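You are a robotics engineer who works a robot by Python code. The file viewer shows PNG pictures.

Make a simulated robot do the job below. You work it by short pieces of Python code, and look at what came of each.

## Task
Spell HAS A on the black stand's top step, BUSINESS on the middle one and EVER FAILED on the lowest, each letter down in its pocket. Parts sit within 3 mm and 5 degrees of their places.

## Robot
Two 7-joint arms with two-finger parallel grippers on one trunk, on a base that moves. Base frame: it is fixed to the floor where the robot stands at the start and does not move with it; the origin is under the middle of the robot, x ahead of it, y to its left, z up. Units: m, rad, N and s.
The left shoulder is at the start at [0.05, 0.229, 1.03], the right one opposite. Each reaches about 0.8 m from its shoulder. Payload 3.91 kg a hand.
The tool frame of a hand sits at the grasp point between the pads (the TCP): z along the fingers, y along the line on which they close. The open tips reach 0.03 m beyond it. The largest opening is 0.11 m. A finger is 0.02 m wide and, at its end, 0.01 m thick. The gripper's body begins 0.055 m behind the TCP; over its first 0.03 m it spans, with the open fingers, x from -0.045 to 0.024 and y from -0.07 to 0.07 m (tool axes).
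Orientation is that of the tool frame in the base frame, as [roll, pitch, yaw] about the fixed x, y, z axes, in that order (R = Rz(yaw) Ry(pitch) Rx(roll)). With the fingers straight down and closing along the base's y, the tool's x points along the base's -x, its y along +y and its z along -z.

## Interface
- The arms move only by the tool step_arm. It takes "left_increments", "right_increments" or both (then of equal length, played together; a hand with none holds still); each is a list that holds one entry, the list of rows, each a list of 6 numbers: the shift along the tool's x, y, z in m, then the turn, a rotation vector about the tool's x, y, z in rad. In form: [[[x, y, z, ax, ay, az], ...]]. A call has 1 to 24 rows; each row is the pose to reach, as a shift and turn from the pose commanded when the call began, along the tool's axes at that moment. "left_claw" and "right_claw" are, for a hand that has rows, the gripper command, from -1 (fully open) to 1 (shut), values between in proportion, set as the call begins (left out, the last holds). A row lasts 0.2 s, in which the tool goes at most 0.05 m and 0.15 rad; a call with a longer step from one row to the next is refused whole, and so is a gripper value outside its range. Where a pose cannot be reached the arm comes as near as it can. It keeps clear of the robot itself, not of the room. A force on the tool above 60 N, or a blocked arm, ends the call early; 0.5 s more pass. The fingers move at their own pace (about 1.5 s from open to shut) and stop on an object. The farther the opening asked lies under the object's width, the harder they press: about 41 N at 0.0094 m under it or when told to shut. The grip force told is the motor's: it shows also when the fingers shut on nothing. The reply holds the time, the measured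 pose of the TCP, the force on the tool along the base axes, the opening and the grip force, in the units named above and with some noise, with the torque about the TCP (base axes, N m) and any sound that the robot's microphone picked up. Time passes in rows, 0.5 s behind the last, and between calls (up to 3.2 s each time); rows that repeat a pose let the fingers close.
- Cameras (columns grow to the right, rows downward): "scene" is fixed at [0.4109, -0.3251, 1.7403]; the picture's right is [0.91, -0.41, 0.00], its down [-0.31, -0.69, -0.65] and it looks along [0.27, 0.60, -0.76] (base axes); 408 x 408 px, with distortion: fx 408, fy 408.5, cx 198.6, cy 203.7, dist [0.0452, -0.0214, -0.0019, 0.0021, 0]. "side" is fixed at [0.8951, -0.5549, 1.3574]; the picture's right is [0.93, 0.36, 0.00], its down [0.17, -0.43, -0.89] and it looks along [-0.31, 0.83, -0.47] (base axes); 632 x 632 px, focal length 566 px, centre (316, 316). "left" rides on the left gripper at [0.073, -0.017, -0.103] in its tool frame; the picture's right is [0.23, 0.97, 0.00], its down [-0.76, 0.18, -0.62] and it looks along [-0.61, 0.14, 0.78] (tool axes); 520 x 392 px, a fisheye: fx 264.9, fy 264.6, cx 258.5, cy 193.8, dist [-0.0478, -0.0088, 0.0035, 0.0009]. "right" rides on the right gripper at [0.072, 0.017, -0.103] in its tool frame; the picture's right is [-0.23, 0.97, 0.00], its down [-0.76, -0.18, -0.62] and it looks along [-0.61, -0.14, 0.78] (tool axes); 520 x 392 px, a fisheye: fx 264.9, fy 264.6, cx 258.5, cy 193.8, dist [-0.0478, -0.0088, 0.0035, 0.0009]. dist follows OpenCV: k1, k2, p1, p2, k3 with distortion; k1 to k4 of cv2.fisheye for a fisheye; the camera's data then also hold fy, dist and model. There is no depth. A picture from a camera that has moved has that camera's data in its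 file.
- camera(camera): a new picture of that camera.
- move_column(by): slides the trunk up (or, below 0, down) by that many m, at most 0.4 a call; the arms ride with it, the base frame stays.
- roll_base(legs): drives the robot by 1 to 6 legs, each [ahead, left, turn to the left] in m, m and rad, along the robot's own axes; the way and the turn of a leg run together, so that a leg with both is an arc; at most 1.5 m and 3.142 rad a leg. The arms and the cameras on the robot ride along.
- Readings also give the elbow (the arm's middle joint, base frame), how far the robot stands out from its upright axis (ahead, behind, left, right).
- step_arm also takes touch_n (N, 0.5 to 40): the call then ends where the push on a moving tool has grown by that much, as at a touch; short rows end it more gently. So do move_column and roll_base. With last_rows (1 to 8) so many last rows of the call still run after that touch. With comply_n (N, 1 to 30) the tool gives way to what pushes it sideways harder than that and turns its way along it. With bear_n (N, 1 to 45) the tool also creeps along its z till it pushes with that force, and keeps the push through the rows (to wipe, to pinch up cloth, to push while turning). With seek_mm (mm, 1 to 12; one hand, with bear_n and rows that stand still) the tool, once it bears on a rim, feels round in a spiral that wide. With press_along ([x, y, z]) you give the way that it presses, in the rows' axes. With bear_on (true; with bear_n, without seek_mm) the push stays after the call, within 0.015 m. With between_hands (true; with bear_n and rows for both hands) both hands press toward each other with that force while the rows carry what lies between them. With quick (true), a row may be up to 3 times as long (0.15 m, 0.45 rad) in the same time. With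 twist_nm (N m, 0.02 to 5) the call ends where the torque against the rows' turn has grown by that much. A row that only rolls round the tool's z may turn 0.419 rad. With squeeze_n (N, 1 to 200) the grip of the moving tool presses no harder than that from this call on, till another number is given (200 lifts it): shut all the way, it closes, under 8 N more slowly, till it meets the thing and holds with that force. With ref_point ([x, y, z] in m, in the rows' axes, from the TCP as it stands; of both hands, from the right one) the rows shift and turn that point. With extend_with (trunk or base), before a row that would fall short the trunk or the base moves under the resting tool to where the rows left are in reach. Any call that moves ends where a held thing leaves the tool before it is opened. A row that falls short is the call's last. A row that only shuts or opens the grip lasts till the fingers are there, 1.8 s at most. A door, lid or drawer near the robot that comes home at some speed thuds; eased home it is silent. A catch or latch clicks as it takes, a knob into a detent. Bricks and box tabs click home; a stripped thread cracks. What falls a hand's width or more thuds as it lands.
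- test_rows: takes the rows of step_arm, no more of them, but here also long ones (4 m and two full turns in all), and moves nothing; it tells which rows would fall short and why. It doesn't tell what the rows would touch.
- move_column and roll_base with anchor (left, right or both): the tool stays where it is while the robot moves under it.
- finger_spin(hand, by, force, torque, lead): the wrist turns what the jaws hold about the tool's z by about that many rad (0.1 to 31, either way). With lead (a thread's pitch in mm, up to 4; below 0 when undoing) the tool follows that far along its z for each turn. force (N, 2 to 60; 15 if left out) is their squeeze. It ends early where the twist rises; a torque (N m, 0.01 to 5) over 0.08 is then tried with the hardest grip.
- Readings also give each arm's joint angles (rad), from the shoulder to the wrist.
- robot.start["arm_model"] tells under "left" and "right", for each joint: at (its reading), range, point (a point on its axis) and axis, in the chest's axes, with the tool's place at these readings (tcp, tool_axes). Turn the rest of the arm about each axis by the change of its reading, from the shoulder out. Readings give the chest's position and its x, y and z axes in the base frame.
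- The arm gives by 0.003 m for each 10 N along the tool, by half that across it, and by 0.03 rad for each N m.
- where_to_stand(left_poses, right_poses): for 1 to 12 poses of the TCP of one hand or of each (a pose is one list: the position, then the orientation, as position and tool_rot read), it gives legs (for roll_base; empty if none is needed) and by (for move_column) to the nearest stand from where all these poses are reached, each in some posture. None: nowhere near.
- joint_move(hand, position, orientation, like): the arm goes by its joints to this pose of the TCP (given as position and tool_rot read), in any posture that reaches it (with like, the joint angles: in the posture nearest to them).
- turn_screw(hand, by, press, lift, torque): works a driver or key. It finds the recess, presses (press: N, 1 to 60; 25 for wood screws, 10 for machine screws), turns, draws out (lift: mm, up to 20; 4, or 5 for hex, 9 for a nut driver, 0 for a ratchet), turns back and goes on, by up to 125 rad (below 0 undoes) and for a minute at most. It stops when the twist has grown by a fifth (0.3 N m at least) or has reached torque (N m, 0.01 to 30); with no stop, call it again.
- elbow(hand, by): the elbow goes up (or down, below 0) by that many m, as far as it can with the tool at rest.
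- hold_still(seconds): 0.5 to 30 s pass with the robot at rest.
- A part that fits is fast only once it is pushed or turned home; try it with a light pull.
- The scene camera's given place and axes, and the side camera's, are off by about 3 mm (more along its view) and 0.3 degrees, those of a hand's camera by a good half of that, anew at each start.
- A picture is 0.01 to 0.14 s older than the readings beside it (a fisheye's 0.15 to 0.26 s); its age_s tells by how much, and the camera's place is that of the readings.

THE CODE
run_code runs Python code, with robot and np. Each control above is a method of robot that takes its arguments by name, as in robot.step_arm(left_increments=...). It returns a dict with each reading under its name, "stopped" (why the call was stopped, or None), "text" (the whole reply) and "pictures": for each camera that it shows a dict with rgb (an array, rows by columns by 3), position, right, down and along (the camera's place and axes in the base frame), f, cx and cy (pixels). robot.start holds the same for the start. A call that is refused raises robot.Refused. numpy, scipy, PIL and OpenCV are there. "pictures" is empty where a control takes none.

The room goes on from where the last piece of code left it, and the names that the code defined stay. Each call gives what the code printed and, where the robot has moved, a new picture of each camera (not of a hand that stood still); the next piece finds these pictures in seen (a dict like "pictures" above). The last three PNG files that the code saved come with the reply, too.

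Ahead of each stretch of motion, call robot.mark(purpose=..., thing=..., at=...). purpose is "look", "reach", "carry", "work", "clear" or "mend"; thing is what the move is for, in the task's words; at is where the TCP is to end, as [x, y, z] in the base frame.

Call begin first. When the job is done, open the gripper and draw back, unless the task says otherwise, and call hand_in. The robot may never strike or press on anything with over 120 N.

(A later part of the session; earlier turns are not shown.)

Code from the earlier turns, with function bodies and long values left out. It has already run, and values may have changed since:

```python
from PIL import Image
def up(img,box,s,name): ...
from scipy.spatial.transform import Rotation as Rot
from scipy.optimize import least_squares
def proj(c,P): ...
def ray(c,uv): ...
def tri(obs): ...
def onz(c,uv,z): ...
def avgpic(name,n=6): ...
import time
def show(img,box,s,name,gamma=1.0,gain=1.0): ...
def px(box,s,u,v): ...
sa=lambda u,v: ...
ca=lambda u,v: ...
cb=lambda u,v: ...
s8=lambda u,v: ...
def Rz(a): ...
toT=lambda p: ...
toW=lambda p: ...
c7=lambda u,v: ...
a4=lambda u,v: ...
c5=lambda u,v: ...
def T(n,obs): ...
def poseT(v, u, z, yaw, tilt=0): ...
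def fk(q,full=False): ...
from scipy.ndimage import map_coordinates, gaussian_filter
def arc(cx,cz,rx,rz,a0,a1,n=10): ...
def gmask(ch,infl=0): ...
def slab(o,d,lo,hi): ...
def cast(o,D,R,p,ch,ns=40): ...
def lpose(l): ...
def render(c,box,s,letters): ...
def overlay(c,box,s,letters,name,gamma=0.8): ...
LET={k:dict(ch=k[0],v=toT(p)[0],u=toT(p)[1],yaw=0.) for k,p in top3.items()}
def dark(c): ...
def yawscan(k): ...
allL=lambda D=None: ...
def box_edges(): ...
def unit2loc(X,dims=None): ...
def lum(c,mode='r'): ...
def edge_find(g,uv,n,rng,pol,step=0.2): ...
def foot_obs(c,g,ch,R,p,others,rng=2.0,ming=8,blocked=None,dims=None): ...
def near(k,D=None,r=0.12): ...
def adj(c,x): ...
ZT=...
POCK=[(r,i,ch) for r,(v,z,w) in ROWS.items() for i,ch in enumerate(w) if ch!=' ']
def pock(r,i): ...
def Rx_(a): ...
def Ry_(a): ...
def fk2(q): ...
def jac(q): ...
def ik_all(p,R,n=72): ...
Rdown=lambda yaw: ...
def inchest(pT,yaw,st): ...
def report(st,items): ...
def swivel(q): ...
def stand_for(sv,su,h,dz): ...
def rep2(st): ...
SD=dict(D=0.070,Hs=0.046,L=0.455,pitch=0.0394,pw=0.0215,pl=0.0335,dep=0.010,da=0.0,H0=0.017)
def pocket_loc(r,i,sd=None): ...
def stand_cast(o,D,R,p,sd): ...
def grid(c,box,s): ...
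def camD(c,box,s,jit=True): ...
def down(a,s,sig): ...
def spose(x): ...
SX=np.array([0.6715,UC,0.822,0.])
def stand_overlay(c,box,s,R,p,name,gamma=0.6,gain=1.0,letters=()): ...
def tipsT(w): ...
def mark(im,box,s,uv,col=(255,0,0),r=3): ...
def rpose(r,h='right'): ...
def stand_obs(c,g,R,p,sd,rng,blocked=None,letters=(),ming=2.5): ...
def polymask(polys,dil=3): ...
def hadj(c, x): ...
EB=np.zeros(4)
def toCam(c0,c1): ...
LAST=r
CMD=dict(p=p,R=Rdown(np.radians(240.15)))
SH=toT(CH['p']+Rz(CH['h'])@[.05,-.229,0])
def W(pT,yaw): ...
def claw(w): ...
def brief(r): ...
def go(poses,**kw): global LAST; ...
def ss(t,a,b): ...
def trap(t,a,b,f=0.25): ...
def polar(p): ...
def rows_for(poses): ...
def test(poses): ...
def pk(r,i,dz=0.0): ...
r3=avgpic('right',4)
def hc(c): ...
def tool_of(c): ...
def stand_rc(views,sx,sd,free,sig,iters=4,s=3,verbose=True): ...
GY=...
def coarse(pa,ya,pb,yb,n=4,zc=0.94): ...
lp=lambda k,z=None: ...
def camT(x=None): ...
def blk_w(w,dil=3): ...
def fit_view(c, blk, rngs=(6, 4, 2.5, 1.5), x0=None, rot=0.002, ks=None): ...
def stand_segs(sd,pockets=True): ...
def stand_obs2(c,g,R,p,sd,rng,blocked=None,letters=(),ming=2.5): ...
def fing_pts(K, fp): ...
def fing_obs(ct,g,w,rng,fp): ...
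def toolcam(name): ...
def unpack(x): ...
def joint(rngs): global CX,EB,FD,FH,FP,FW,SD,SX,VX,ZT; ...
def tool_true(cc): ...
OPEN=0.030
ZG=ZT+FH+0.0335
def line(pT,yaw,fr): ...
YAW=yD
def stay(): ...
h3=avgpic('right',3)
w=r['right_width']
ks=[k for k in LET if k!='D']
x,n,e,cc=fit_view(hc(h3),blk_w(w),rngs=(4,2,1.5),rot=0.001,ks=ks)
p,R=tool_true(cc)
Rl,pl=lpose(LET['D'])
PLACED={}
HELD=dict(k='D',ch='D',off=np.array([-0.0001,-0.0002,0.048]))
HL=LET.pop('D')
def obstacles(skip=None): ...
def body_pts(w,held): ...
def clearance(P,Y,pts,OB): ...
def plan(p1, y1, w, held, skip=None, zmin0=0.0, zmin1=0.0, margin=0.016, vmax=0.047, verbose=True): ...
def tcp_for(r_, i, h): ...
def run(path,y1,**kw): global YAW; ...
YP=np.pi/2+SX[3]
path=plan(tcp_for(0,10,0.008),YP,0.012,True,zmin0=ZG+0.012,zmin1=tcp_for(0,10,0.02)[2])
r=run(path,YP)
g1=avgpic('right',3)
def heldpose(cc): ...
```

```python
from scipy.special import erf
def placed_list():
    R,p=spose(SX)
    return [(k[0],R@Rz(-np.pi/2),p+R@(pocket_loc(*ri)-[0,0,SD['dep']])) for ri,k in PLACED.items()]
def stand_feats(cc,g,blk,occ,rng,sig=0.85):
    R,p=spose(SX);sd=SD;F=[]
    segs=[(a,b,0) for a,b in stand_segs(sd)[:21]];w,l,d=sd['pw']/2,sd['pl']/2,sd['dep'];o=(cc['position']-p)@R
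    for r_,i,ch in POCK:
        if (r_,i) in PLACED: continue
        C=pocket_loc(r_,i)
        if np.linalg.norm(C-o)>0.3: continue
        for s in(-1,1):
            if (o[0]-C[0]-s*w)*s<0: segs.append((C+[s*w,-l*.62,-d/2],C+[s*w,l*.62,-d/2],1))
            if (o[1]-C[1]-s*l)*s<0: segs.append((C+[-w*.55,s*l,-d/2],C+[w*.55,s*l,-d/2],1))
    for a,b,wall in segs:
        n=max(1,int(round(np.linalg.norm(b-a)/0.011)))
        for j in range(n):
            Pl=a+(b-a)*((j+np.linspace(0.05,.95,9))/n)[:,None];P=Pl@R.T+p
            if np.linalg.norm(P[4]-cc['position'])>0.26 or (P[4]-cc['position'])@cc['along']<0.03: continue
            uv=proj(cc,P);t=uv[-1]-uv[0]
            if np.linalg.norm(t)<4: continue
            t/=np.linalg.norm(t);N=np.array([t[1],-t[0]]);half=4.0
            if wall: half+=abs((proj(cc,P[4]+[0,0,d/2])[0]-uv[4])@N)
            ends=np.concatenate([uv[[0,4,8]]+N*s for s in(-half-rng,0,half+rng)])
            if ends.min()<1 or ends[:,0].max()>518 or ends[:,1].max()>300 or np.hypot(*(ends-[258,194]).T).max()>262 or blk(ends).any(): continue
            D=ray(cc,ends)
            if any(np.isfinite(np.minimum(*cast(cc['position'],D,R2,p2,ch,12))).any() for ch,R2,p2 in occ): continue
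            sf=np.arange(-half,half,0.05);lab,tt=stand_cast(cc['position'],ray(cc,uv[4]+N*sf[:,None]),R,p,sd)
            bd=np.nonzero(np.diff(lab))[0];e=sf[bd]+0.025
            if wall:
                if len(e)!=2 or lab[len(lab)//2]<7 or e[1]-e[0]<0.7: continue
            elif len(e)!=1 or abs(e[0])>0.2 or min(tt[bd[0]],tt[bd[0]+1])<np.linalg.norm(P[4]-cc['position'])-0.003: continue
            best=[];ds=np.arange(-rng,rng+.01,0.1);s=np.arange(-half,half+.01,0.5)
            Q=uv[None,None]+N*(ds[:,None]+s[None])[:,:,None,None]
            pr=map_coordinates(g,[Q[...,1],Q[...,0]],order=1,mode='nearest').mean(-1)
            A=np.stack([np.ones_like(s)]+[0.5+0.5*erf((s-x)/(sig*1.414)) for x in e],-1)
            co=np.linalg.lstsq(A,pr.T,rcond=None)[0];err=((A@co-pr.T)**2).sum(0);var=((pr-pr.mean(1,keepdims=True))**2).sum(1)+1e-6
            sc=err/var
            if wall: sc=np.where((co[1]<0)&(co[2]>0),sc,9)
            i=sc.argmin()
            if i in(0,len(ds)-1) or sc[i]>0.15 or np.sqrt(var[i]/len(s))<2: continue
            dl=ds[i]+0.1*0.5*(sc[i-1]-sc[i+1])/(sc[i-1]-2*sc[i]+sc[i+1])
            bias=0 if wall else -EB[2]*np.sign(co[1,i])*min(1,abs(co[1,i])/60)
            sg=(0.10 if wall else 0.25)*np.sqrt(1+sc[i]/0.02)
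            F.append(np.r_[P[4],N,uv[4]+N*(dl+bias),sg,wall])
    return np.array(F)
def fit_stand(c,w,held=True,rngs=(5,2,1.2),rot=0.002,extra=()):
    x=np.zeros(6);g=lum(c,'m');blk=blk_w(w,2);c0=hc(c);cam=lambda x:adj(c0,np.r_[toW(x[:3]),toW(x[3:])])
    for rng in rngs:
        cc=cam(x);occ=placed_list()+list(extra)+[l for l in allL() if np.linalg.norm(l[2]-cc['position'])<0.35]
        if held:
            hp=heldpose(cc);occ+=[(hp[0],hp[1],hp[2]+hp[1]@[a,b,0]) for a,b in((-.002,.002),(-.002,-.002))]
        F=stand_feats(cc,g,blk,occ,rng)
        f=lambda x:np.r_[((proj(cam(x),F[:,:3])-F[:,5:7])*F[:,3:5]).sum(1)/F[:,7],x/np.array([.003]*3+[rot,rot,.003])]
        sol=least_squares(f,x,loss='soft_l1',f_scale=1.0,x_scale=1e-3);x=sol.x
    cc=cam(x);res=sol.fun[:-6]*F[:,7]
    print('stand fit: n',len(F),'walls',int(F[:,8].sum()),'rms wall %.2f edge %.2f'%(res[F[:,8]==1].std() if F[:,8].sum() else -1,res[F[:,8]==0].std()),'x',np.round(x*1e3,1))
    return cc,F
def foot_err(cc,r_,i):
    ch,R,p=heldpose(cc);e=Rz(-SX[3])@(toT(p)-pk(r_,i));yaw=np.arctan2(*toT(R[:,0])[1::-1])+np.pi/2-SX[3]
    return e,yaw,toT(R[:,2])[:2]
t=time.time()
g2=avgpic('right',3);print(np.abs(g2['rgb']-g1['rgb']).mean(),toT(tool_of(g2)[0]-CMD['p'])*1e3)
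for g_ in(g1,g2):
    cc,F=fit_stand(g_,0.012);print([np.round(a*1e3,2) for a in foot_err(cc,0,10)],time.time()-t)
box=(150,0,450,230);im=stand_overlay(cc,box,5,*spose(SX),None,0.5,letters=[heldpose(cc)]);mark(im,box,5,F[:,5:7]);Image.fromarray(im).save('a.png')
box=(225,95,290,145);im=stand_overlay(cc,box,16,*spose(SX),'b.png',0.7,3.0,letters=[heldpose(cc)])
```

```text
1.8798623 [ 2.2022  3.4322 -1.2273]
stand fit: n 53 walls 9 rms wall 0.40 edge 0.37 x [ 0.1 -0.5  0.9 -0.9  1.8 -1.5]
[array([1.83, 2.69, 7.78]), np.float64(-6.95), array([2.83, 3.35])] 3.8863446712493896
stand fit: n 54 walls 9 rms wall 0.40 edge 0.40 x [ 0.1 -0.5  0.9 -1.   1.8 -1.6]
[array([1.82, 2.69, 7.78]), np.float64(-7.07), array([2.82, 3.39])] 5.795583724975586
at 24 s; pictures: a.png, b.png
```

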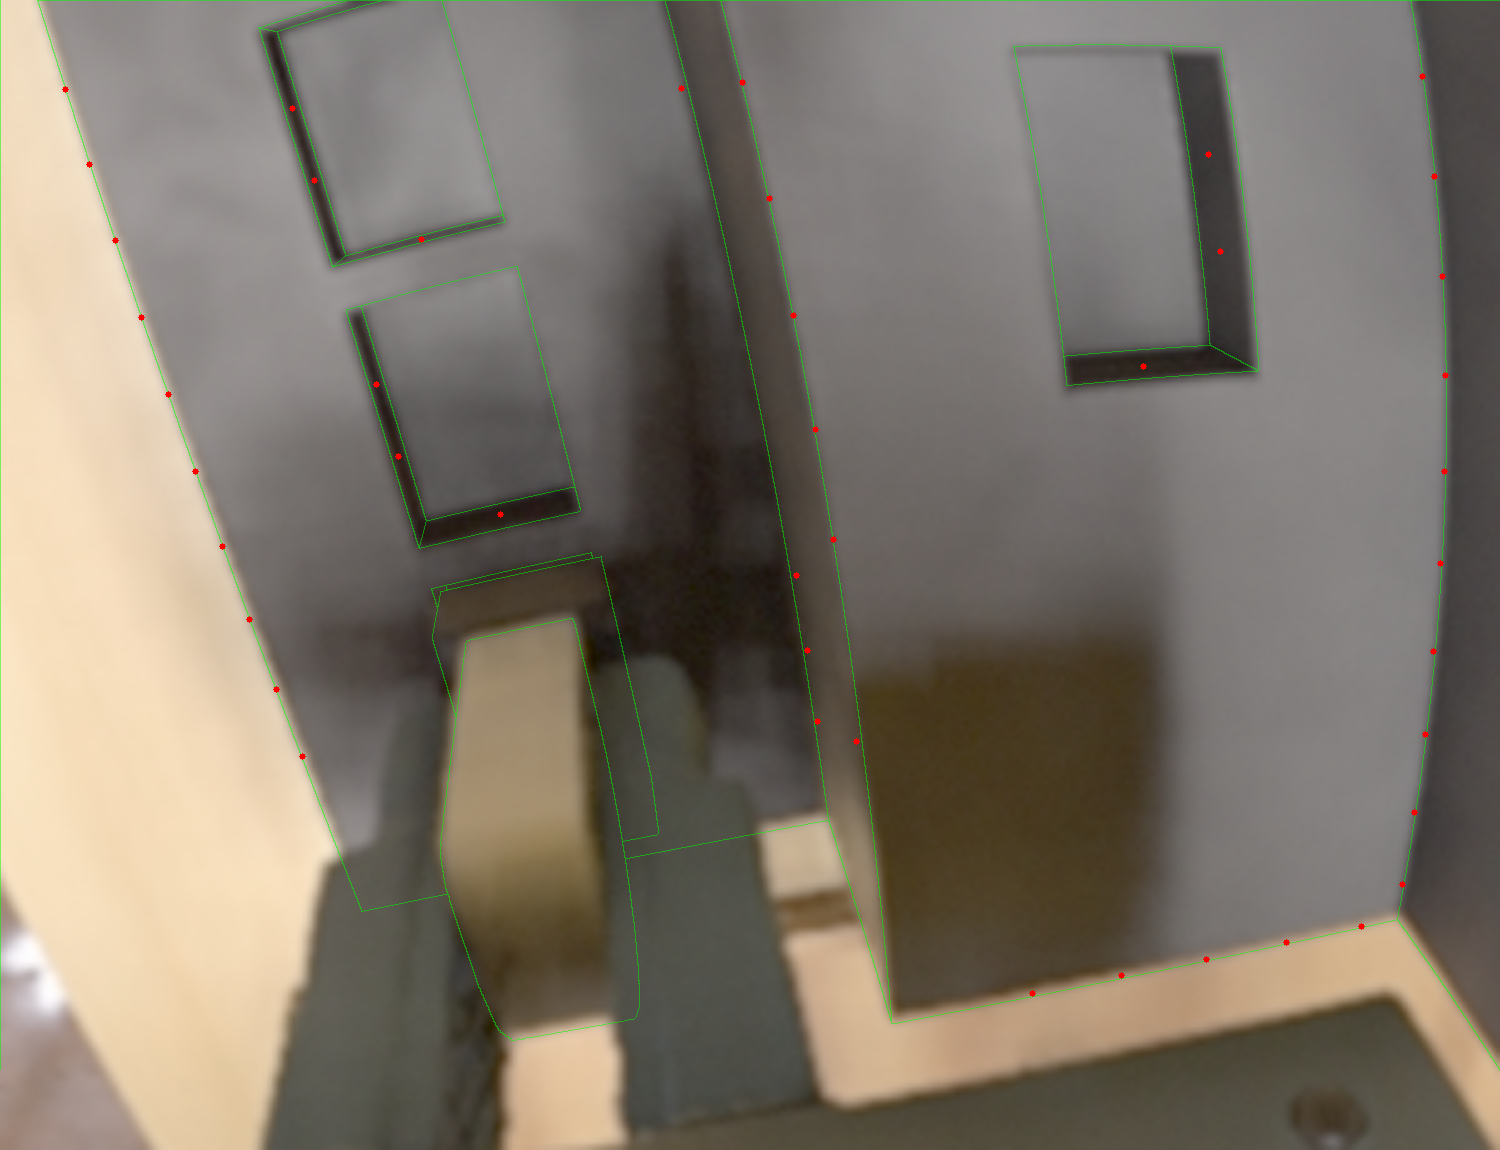

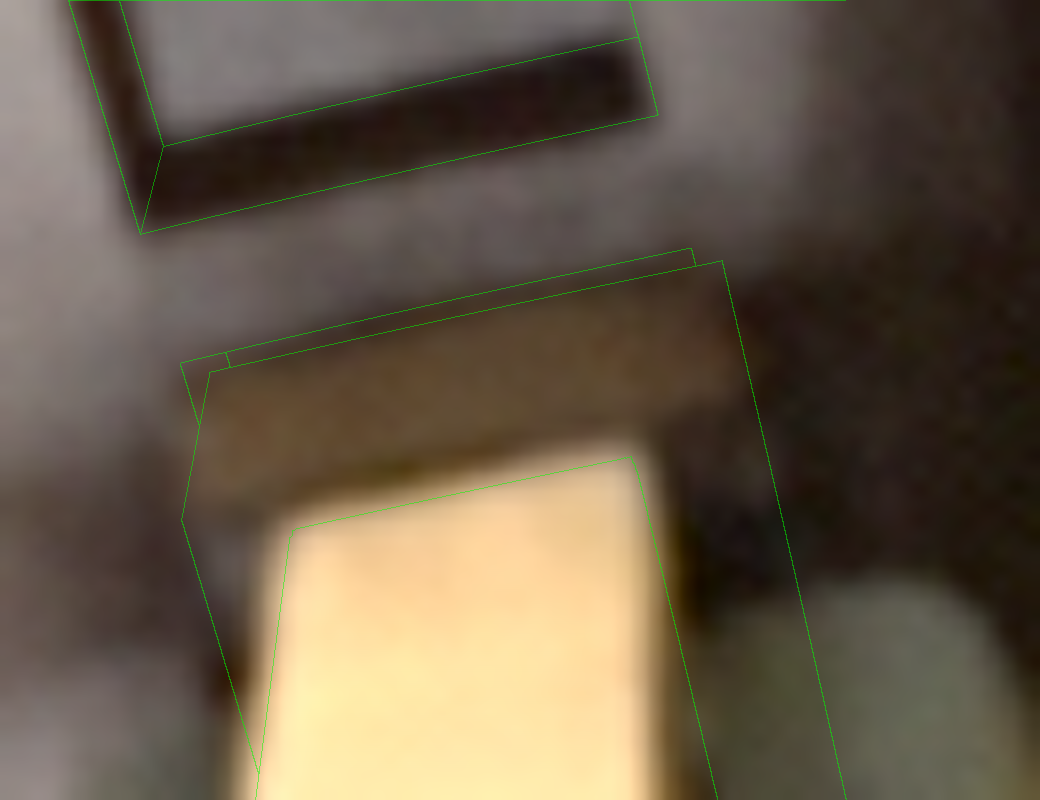

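```python
DK=['D','Hs','L','H0','pitch','pw','pl','dep']
def feat_lin(F):
    # each feature's place in the stand's frame as a linear function of the sizes
    R,p=spose(SX);Pl=(F[:,:3]-p)@R;M=np.zeros((len(F),3,len(DK)));C=np.array([pocket_loc(r_,i) for r_,i,ch in POCK])
    for n,(q,wall) in enumerate(zip(Pl,F[:,8])):
        if wall:
            c=C[np.linalg.norm(C-q,axis=1).argmin()]
            M[n,0,0]=c[0]/SD['D'];M[n,1,4]=c[1]/SD['pitch'];M[n,2,1]=c[2]/SD['Hs'];M[n,0,5]=(q-c)[0]/SD['pw'];M[n,1,6]=(q-c)[1]/SD['pl'];M[n,2,7]=(q-c)[2]/SD['dep']
        else:
            M[n,0,0]=q[0]/SD['D'];M[n,1,2]=q[1]/SD['L']
            if q[2]>=0: M[n,2,1]=q[2]/SD['Hs']
            else: M[n,2,3]=q[2]/SD['H0']
    return M
SV=[]
for c,w,h in((r3,0.1097,False),(g2,0.012,True)):
    cc,F=fit_stand(c,w,h,rot=0.01);SV.append((cc,F,feat_lin(F)))
    print(np.round(((proj(cc,F[:,:3])-F[:,5:7])*F[:,3:5]).sum(1)[F[:,8]==1],2))
def fit_dims(SV,pri=dict(D=.0001,Hs=.001,L=.002,H0=.001,pitch=.0005,pw=.0005,pl=.0005,dep=.002),df=False):
    R,p=spose(SX);d0=np.array([SD[k] for k in DK]);n=len(DK)
    def f(x):
        out=[]
        for j,(cc,F,M) in enumerate(SV):
            c=adj(cc,x[n+3+6*j:n+9+6*j])
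            if df: c['f']=c['f']*(1+x[n]);c['fy']=c['fy']*(1+x[n]);c['cx']+=x[n+1]*265;c['cy']+=x[n+2]*265
            out.append(((proj(c,(M@(d0+x[:n]))@R.T+p)-F[:,5:7])*F[:,3:5]).sum(1)/F[:,7]);out.append(x[n+3+6*j:n+9+6*j]/0.01)
        return np.r_[np.concatenate(out),x[:n]/[pri[k] for k in DK],x[n:n+3]/0.01]
    sol=least_squares(f,np.zeros(n+3+6*len(SV)),loss='soft_l1',x_scale=1e-3);sg=np.sqrt(np.diag(np.linalg.inv(sol.jac.T@sol.jac)))
    print({k:(round((d0+sol.x[:n])[i]*1e3,2),round(sg[i]*1e3,2)) for i,k in enumerate(DK)},sol.x[n:n+3],sol.cost,len(sol.fun));print(np.round(sol.x[n+3:].reshape(-1,6)*1e3,1))
    return dict(zip(DK,d0+sol.x[:n]))
dd=fit_dims(SV);fit_dims(SV,df=True);
```

```text
stand fit: n 37 walls 16 rms wall 0.16 edge 0.20 x [ 2.6 -1.4 -1.7  1.5  7.8 -2.2]
[-0.   -0.05  0.03 -0.05 -0.03  0.08  0.09  0.09  0.03 -0.07 -0.08 -0.55  0.13 -0.19 -0.18 -0.13]
stand fit: n 54 walls 9 rms wall 0.38 edge 0.40 x [ 0.1 -0.3  0.9 -2.4  2.4 -1.8]
[-0.06 -0.01  0.16 -0.14 -0.12 -0.25  0.56 -0.73 -0.75]
{'D': (np.float64(69.93), np.float64(0.1)), 'Hs': (np.float64(45.12), np.float64(0.11)), 'L': (np.float64(449.31), np.float64(1.0)), 'H0': (np.float64(18.21), np.float64(1.0)), 'pitch': (np.float64(39.0), np.float64(0.12)), 'pw': (np.float64(21.5), np.float64(0.21)), 'pl': (np.float64(33.0), np.float64(0.49)), 'dep': (np.float64(13.73), np.float64(0.62))} [-0. -0. -0.] 22.72428118100754 114
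[[-0.5 -0.2  0.7  2.4 -1.3  0.8]
 [-0.4  0.1  0.3 -1.7 -2.8  0.8]]
{'D': (np.float64(69.93), np.float64(0.1)), 'Hs': (np.float64(45.11), np.float64(0.15)), 'L': (np.float64(449.17), np.float64(1.06)), 'H0': (np.float64(18.21), np.float64(1.0)), 'pitch': (np.float64(39.0), np.float64(0.12)), 'pw': (np.float64(21.48), np.float64(0.21)), 'pl': (np.float64(33.01), np.float64(0.49)), 'dep': (np.float64(13.66), np.float64(0.63))} [ 0.0016 -0.0024  0.0037] 21.70311883686918 114
[[-0.5 -0.4  1.2 -0.4 -0.7  0.1]
 [-0.5  0.   0.5 -4.3 -1.3 -0.1]]
at 24 s; pictures: none, as the robot has not moved
```

```python
SD.update(D=0.070,Hs=0.045,pitch=0.039,L=0.451,pw=0.0213,pl=0.0331,dep=0.012)
cc,F=fit_stand(g2,0.012);e,ey,tl=foot_err(cc,0,10);print(e*1e3,ey,tl)
def rel(d,dyaw=0.0):
    return (CMD['p']+toW(d),Rz(dyaw)@CMD['R'])
d=-e+[0,0,0.002]
r=go([rel(d*[.7,.7,.4],-ey*.7),rel(d*[1,1,.85],-ey),rel(d,-ey)])
g3=avgpic('right',3);cc,F=fit_stand(g3,0.012);e,ey,tl=foot_err(cc,0,10);print(e*1e3,ey,tl)
box=(225,85,290,145);im=stand_overlay(cc,box,16,*spose(SX),'b.png',0.7,3.0,letters=[heldpose(cc)])
```

```text
stand fit: n 54 walls 9 rms wall 0.35 edge 0.38 x [-0.1 -0.9  1.3 -1.7  0.5 -2.2]
[1.8047 3.0197 8.2404] -0.0076490837491771145 [0.0015 0.0041]
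t 25.4 T [0.6698 0.1528 0.8673] err mm [ 2.6  0.8 -0.9] rot [-0.001  0.002 -0.005] F [0.2, -0.3, -0.5] w 0.0121 g 24.4 
   q [ 1.46  1.19 -2.16  2.3  -2.1   1.1   0.41] elb [ 0.761 -0.091  1.201] chest z 1.2274 stop None
stand fit: n 50 walls 9 rms wall 0.31 edge 0.41 x [-1.6 -0.5 -1.7  1.  -1.8 -2.7]
[-0.5176 -0.1232 -0.2004] 0.001683948543693077 [0.0002 0.001 ]
at 25 s; pictures: scene, right, side, b.png
```

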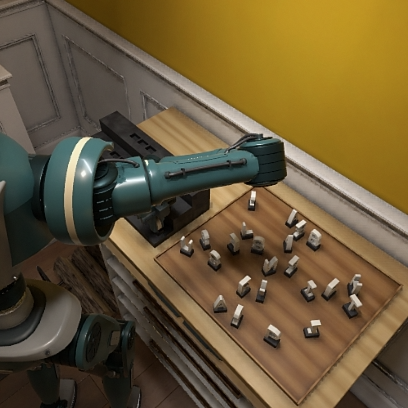

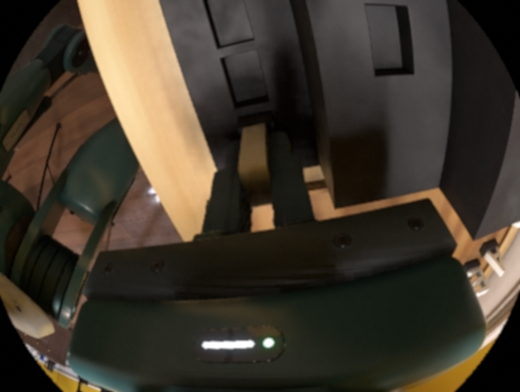

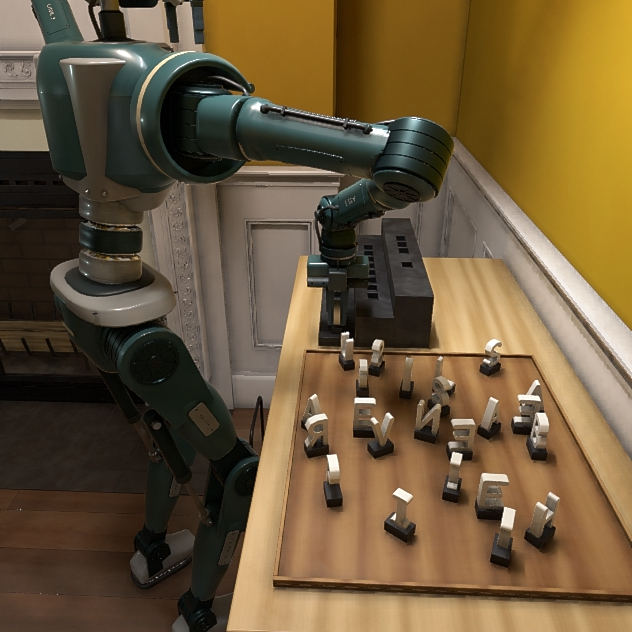

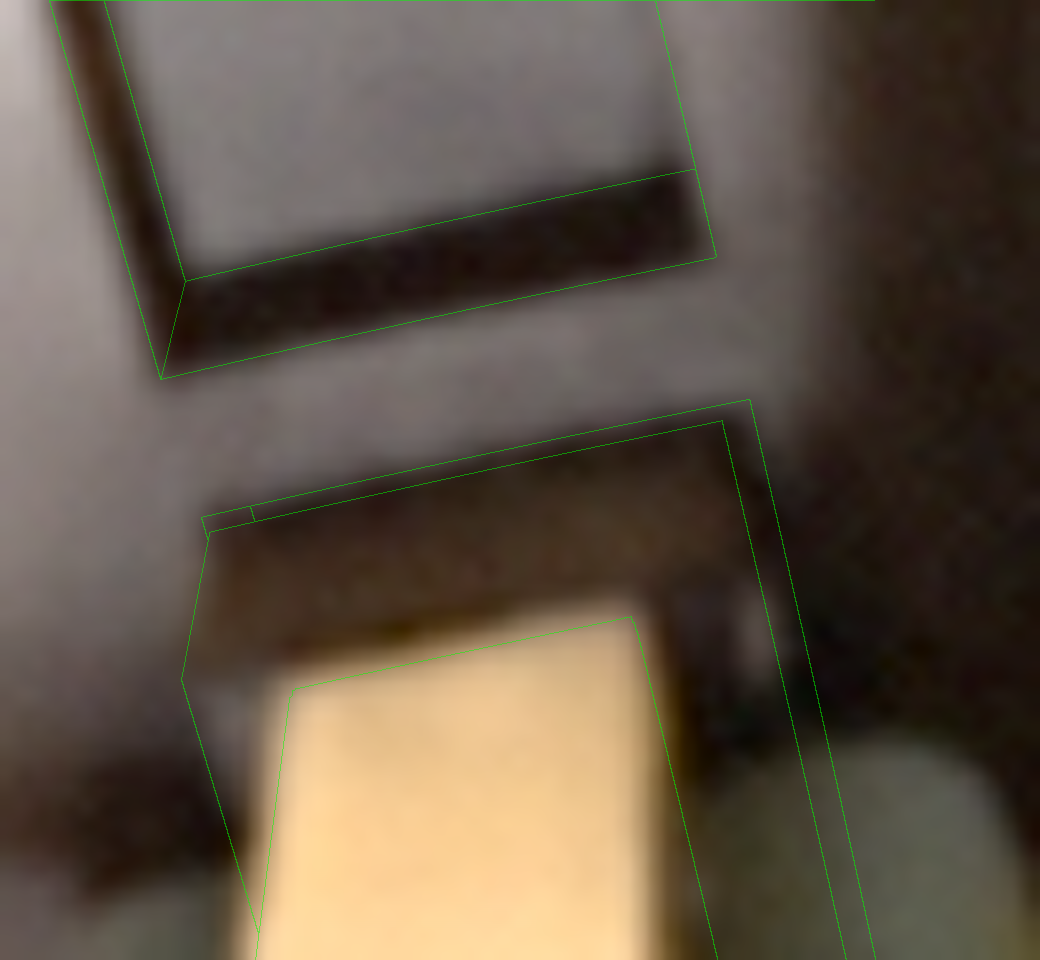

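```python
r=go([rel([0.0004,0.0001,z]) for z in(-0.0005,-0.0025,-0.005,-0.0075,-0.0095,-0.011,-0.0125,-0.014)],touch_n=4)
g4=avgpic('right',3);cc,F=fit_stand(g4,0.012);e,ey,tl=foot_err(cc,0,10);print(e*1e3,ey,tl)
box=(225,85,290,145);im=stand_overlay(cc,box,16,*spose(SX),'b.png',0.7,3.0,letters=[heldpose(cc)])
print(r['text'])
```

```text
t 27.5 T [0.6693 0.1523 0.8576] err mm [  2.2   0.4 -10.6] rot [-0.001  0.002 -0.005] F [0.1, 1.0, 0.2] w 0.0121 g 24.3 
   q [ 1.44  1.17 -2.17  2.28 -2.13  1.08  0.42] elb [ 0.764 -0.091  1.199] chest z 1.2274 stop stopped in row 8 (right hand): the force on the tool changed by as much as was asked; the commanded pose now lies on the row's line, as far along as the tool got
stand fit: n 41 walls 8 rms wall 0.31 edge 0.43 x [-0.3  0.2 -1.2  1.5 -1.6 -0.8]
[ -0.1628   0.0214 -10.5223] 0.0009588183405336251 [-0.0007 -0.0008]
clock: 27.5
left_position: [0.0958, 0.6988, 1.3348]
left_tool_rot: [3.14, 0.001, -2.09]
left_wrist_force: [-0.4, 0.6, 1.1]
left_moment: [0.01, 0.02, 0.0]
left_width: 0.1099
left_grasp_force: 0.1
left_joint angles: [-0.024, 2.276, 0.536, 1.742, 2.381, -1.826, 0.492]
left_elbow: [-0.1405, 0.5351, 1.4348]
right_position: [0.5895, 0.3517, 0.8576]
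right_tool_rot: [-3.14, 0.001, 1.889]
right_wrist_force: [0.1, 1.0, 0.2]
right_moment: [0.04, 0.0, -0.01]
right_width: 0.0121
right_grasp_force: 24.3
right_joint angles: [1.435, 1.171, -2.168, 2.276, -2.128, 1.082, 0.422]
right_elbow: [0.7544, 0.1497, 1.1988]
right joints allow a turn about the tool's z of: [2.618, -3.491]
trunk travel left (down, up): [-0.447, 0.056]
robot x, y, heading: [0.2193, 0.244, 1.049]
stands out: [0.378, 0.295, 0.532, 0.576]
chest position: [0.2224, 0.2451, 1.2274]
chest axes: [[0.4984, 0.867, 0.0], [-0.867, 0.4984, 0.0], [-0.0001, 0.0, 1.0]]
stopped in row 8 (right hand): the force on the tool changed by as much as was asked; the commanded pose now lies on the row's line, as far along as the tool got
at 27 s; pictures: scene, right, side, b.png
```

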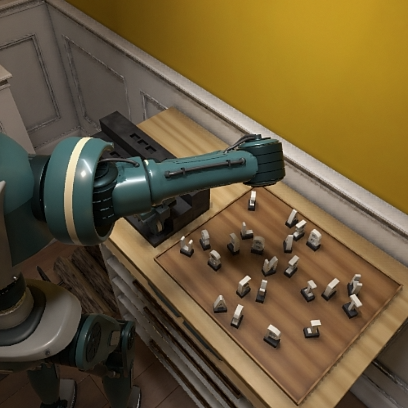

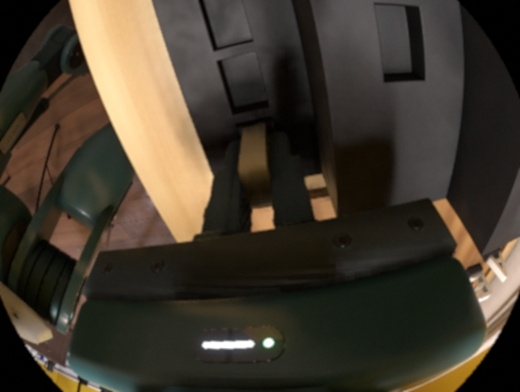

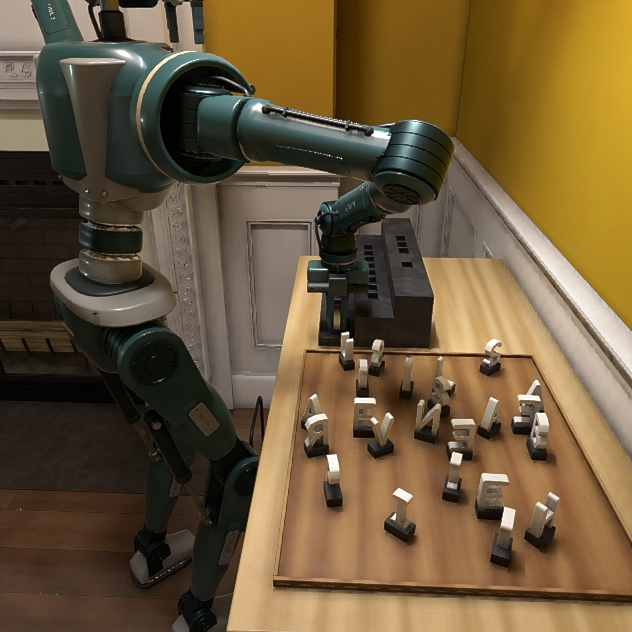

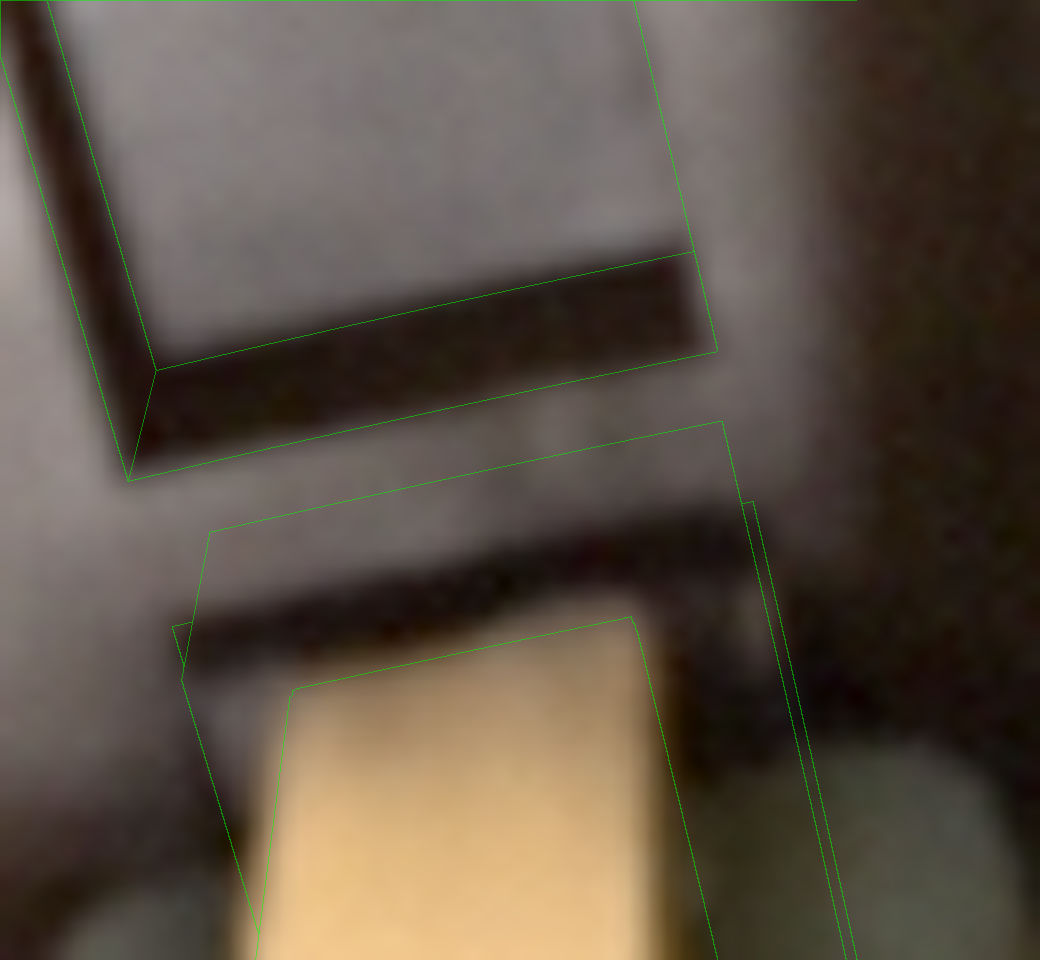

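```python
SD['dep']=0.011;FW,FD,FH=0.032,0.020,0.014
CMD['p']=tool_true(cc)[0];CMD['R']=Rz(-0.004)@CMD['R']
for l in LET.values():
    l['v']=SX[0]+(l['v']-SX[0])*1.0035;l['u']=SX[1]+(l['u']-SX[1])*1.0035
robot.mark(purpose='clear',thing='letter D',at=list(CMD['p']))
r=go(stay(),right_claw=claw(OPEN));PLACED[(0,10)]='D';HELD=None
ZG=ZT+0.048
for k in LET:
    if k in GY:
        zz=np.linspace(ZG,ZG+0.05,8);P=np.c_[np.tile(lp(k)[:2],(8,1)),zz]
        OB=obstacles(k);print(k,round(clearance(P,np.full(8,np.radians(GY[k])),body_pts(OPEN,False),OB).min()*1e3,1),end=' | ')
print()
here=toT(CMD['p'])
for k,y in(('E4',178.5),('E4',-181.5),('S4',220.9),('S4',-139.1),('F',257.8),('I2',142.8),('E1',180.7)):
    print(k,y,test(coarse(here,YAW,lp(k),np.radians(y),6))[:150])
```

```text
t 28.0 T [0.6693 0.1523 0.8575] err mm [ 0.6 -1.8  1.6] rot [-0.001  0.002 -0.001] F [-0.1, -0.9, 0.0] w 0.0297 g 0.1 
   q [ 1.44  1.17 -2.17  2.28 -2.13  1.08  0.42] elb [ 0.764 -0.091  1.199] chest z 1.2274 stop None
U 16.4 | S1 8.4 | S2 31.6 | F 13.7 | L 10.3 | S3 15.0 | S4 54.0 | A1 16.3 | R 2.8 | E1 5.2 | V 2.1 | N 24.0 | E2 15.7 | A2 13.2 | A3 3.3 | E3 3.4 | B 28.4 | I1 4.7 | E4 14.9 | H 13.6 | I2 43.3 | 
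E4 178.5 right hand would fall short: row 7, 8 (row 7: joint 7 at its end (1 is at the shoulder); short by 0.016 m and 0.052 rad; another posture of the arm re
E4 -181.5 every row is in reach
S4 220.9 right hand would fall short: row 8 (row 8: joint 7 at its end (1 is at the shoulder); short by 0.065 m and 0.017 rad; another posture of the arm reach
S4 -139.1 every row is in reach
F 257.8 right hand would fall short: row 7, 8 (row 7: joint 7 at its end (1 is at the shoulder); short by 0.029 m and 0.384 rad; another posture of the arm re
I2 142.8 every row is in reach
E1 180.7 every row is in reach
at 28 s; pictures: scene, right, side
```

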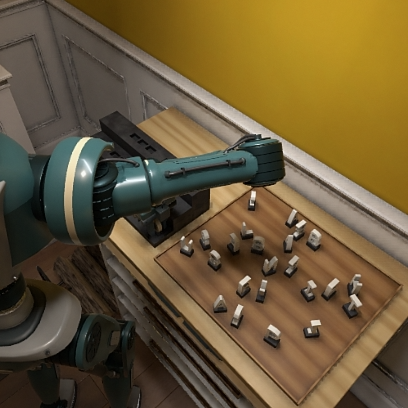

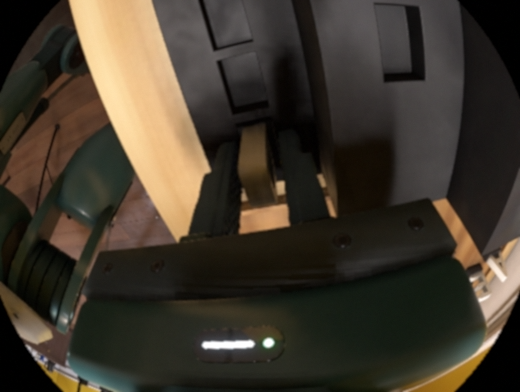

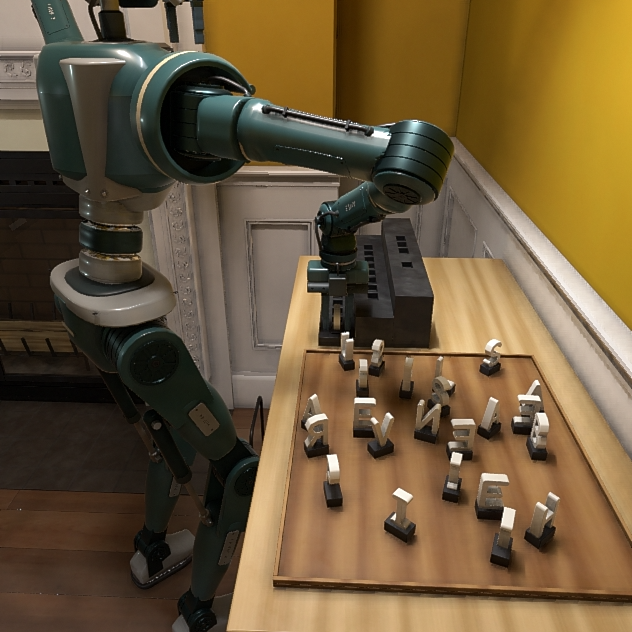

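```python
def gyaw(k):
    y=LET[k]['yaw'];return y+np.pi*np.round((np.radians(GY[k])-y)/np.pi)
def gpt(k,z,dx=0.0):
    y=gyaw(k);return np.array([LET[k]['v']+dx*np.cos(y),LET[k]['u']+dx*np.sin(y),z])
ERR=[]
def settle(path): return path+path[-1:] if len(path)!=24 else path
def look_tray(k,w,ks=None,name='a.png',box=(130,20,390,260),s=4):
    h=avgpic('right',3);x,n,e,cc=fit_view(hc(h),blk_w(w),rngs=(4.5,3,1.5),rot=0.001,ks=ks)
    p,R=tool_true(cc);Rl,pl=lpose(LET[k])
    print('tray fit n',n,'rms %.2f'%e,'x',np.round(x*1e3,1),'vis-cmd mm',np.round(toT(p-CMD['p'])*1e3,1),'letter in tool',np.round(R.T@(pl-p)*1e3,1))
    if name: overlay(cc,box,s,allL(),name,0.7)
    return h,cc,p,R
def to_hover(k,dx=0.0,z=None):
    p1=gpt(k,ZT+0.101 if z is None else z,dx);p0=toT(CMD['p'])
    path=plan(p1,gyaw(k),OPEN,False,zmin0=p0[2]+0.03,zmin1=p1[2] if z is None else ZT+0.095)
    robot.mark(purpose='reach',thing='letter '+k[0],at=list(toW(gpt(k,ZG,dx))))
    r=run(settle(path),gyaw(k))
    if r is None or r['stopped']: return None
    h,cc,p,R=look_tray(k,OPEN);ERR.append((p1-p0,toT(p-CMD['p'])));CMD['p']=p.copy();return h
h=to_hover('E1')
```

```text
plan rows 18 cruise 0.926 turn 90 min clear 0.005 min r 0.23
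t 32.1 T [ 0.7153 -0.138   0.908 ] err mm [ 1.7 -1.4  1.6] rot [0.004 0.    0.002] F [0.3, 0.1, -0.8] w 0.0297 g 0.1 
   q [ 1.45  2.31 -2.02  2.18 -1.83  1.09 -2.5 ] elb [ 0.493 -0.284  1.241] chest z 1.227 stop None
tray fit n 671 rms 0.32 x [-1.6 -2.6 -1.   1.6 -3.9 -1.8] vis-cmd mm [-1.7 -2.6  0.7] letter in tool [ -1.2   2.1 101.8]
at 32 s; pictures: scene, right, side, a.png
```

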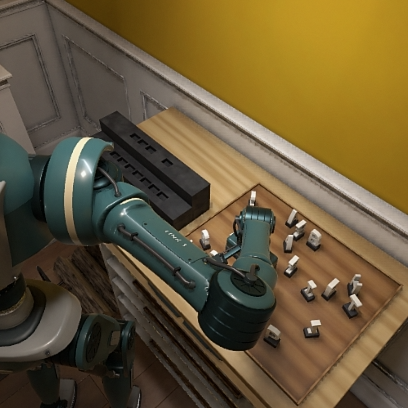

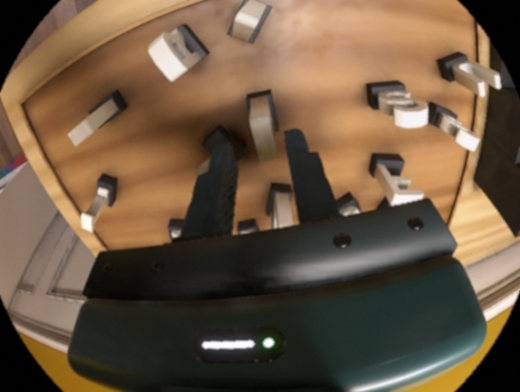

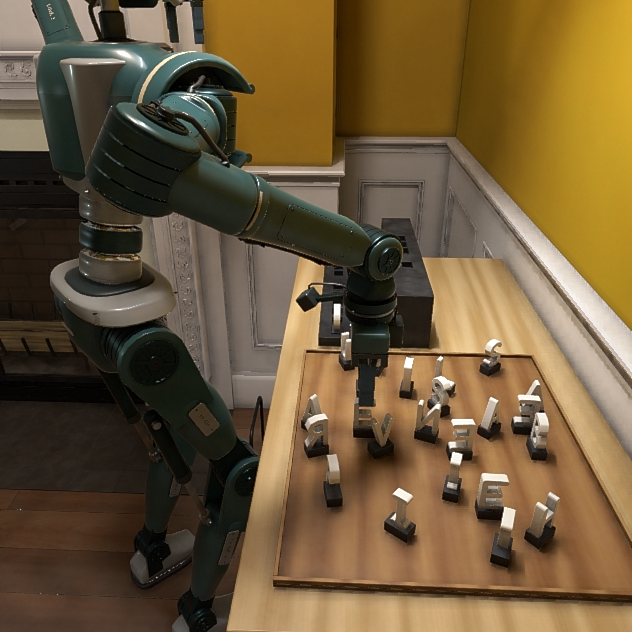

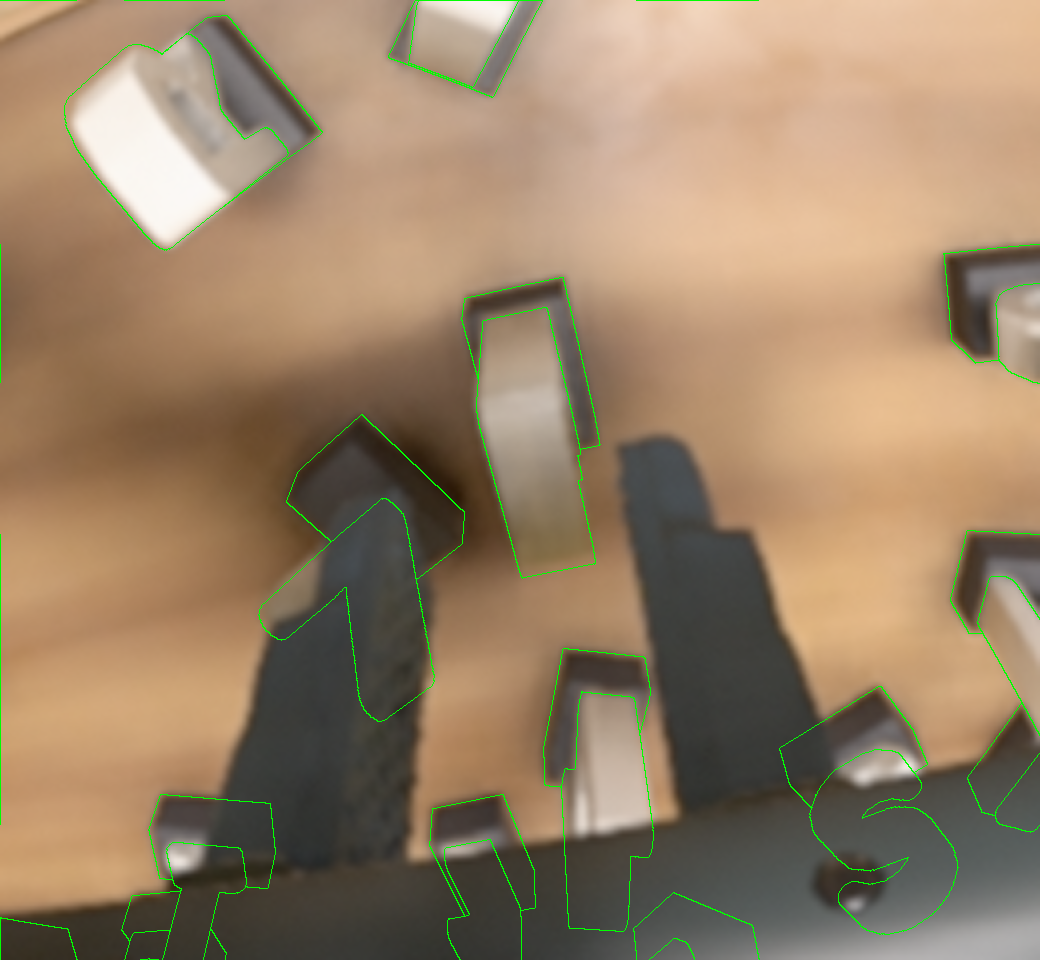

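```python
def axis_fix(cc,zplane):
    p,R=tool_true(cc);t=(zplane-p[2])/R[2,2];q=p+R[:,2]*t;return np.array([q[0],q[1],p[2]])
def refine_letter(k,h,cc,w):
    g=lum(h);blk=blk_w(w,2);l=LET[k];x0=np.array([l['v'],l['u'],l['yaw']]);x=x0.copy()
    for rng in(2,1.5):
        X,N,uv=foot_obs(cc,g,l['ch'],*lpose(dict(v=x[0],u=x[1],yaw=x[2])),near(k),rng,ming=4,blocked=blk)
        def f(x):
            R,p=lpose(dict(v=x[0],u=x[1],yaw=x[2]));return np.r_[(((proj(cc,unit2loc(X)@R.T+p)-uv)*N).sum(1)+EB[2])/0.5,(x-x0)/[.0005,.0005,.015]]
        x=least_squares(f,x,loss='soft_l1',x_scale=[1e-3,1e-3,1e-2]).x
    print('refine',k,len(X),np.round((x-x0)*1e3,2));l['v'],l['u'],l['yaw']=x
def held_edges(h,off,ch):
    # the foot's lower end edge, in the tool frame: how far it lies along x from where off puts it
    ct=camT();g=lum(h);P=np.array([[off[0]+FW/2,off[1]+y,off[2]] for y in np.linspace(-.007,.007,15)]);uv=proj(ct,P)
    n=proj(ct,P+[.001,0,0])-uv;sc=np.linalg.norm(n,axis=1);n/=sc[:,None]
    s=np.arange(-4,4.01,0.1);Q=uv[:,None]+n[:,None]*s[None,:,None];pr=map_coordinates(g,[Q[...,1],Q[...,0]],order=3).mean(0)
    gr=gaussian_filter(np.gradient(pr,0.1),3);i=gr[10:-10].argmax()+10
    return (s[i]-EB[2])/sc.mean()*1e-3,gr[i]
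def grip(k,h,dx=0.0):
    global HELD,YAW,HL
    x,n,e,cc=fit_view(hc(h),blk_w(OPEN),rngs=(4.5,3,1.5),rot=0.001);refine_letter(k,h,cc,OPEN)
    CMD['p']=axis_fix(cc,ZT+0.01);y=gyaw(k)
    r=go(line(gpt(k,ZG,dx),y,[(.7,.15),(1,.45),(1,.78),(1,.95),(1,1)]));YAW=y
    if r['stopped']: return
    r=go(stay(),right_claw=1,squeeze_n=25)
    return inhand(k)
def inhand(k):
    global HELD,HL
    w=LAST['right_width'];h=avgpic('right',4)
    x,n,e,cc=fit_view(hc(h),blk_w(w),rngs=(4.5,3,1.5),rot=0.001,ks=[j for j in LET if j!=k])
    p,R=tool_true(cc);Rl,pl=lpose(LET[k]);o=R.T@(pl-p)
    HELD=dict(k=k,ch=k[0],off=np.array([o[0],-0.0002,o[2]]),h=h);dx,gr=held_edges(h,HELD['off'],k[0])
    print('closed: n',n,'rms %.2f'%e,'vis-cmd',np.round(toT(axis_fix(cc,ZT)-CMD['p'])*1e3,1),'letter in tool',np.round(o*1e3,2),'edge dx %.2f (grad %.0f)'%(dx*1e3,gr))
    HELD['dx']=dx;CMD['p']=axis_fix(cc,ZT);HL=LET.pop(k)
    overlay(cc,(215,90,305,220),8,allL()+[heldpose(cc)],'b.png',0.5)
    return h
print('D edge',held_edges(h3,np.array([-0.0001,-0.0002,0.048]),'D'))
hh=grip('E1',h)
```

```text
D edge (np.float64(0.0021073847667609927), np.float32(3.8117738))
refine E1 73 [-0.02  0.22 -2.82]
t 33.4 T [ 0.716  -0.1348  0.8536] err mm [2.5 1.5 0.2] rot [0.003 0.001 0.005] F [-0.5, -0.3, 0.3] w 0.0297 g 0.0 
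   q [ 1.51  2.2  -2.23  2.08 -1.93  0.94 -2.44] elb [ 0.524 -0.278  1.226] chest z 1.2279 stop None
t 34.6 T [ 0.7161 -0.1348  0.8536] err mm [2.6 1.6 0.2] rot [0.003 0.001 0.005] F [-0.8, -0.2, -0.4] w 0.0115 g 24.5 
   q [ 1.51  2.2  -2.23  2.08 -1.93  0.94 -2.44] elb [ 0.524 -0.278  1.226] chest z 1.2279 stop None
closed: n 589 rms 0.31 vis-cmd [-0.3 -0.1  0.4] letter in tool [-0.26  0.14 48.37] edge dx -0.07 (grad 31)
at 35 s; pictures: scene, right, side, b.png
```

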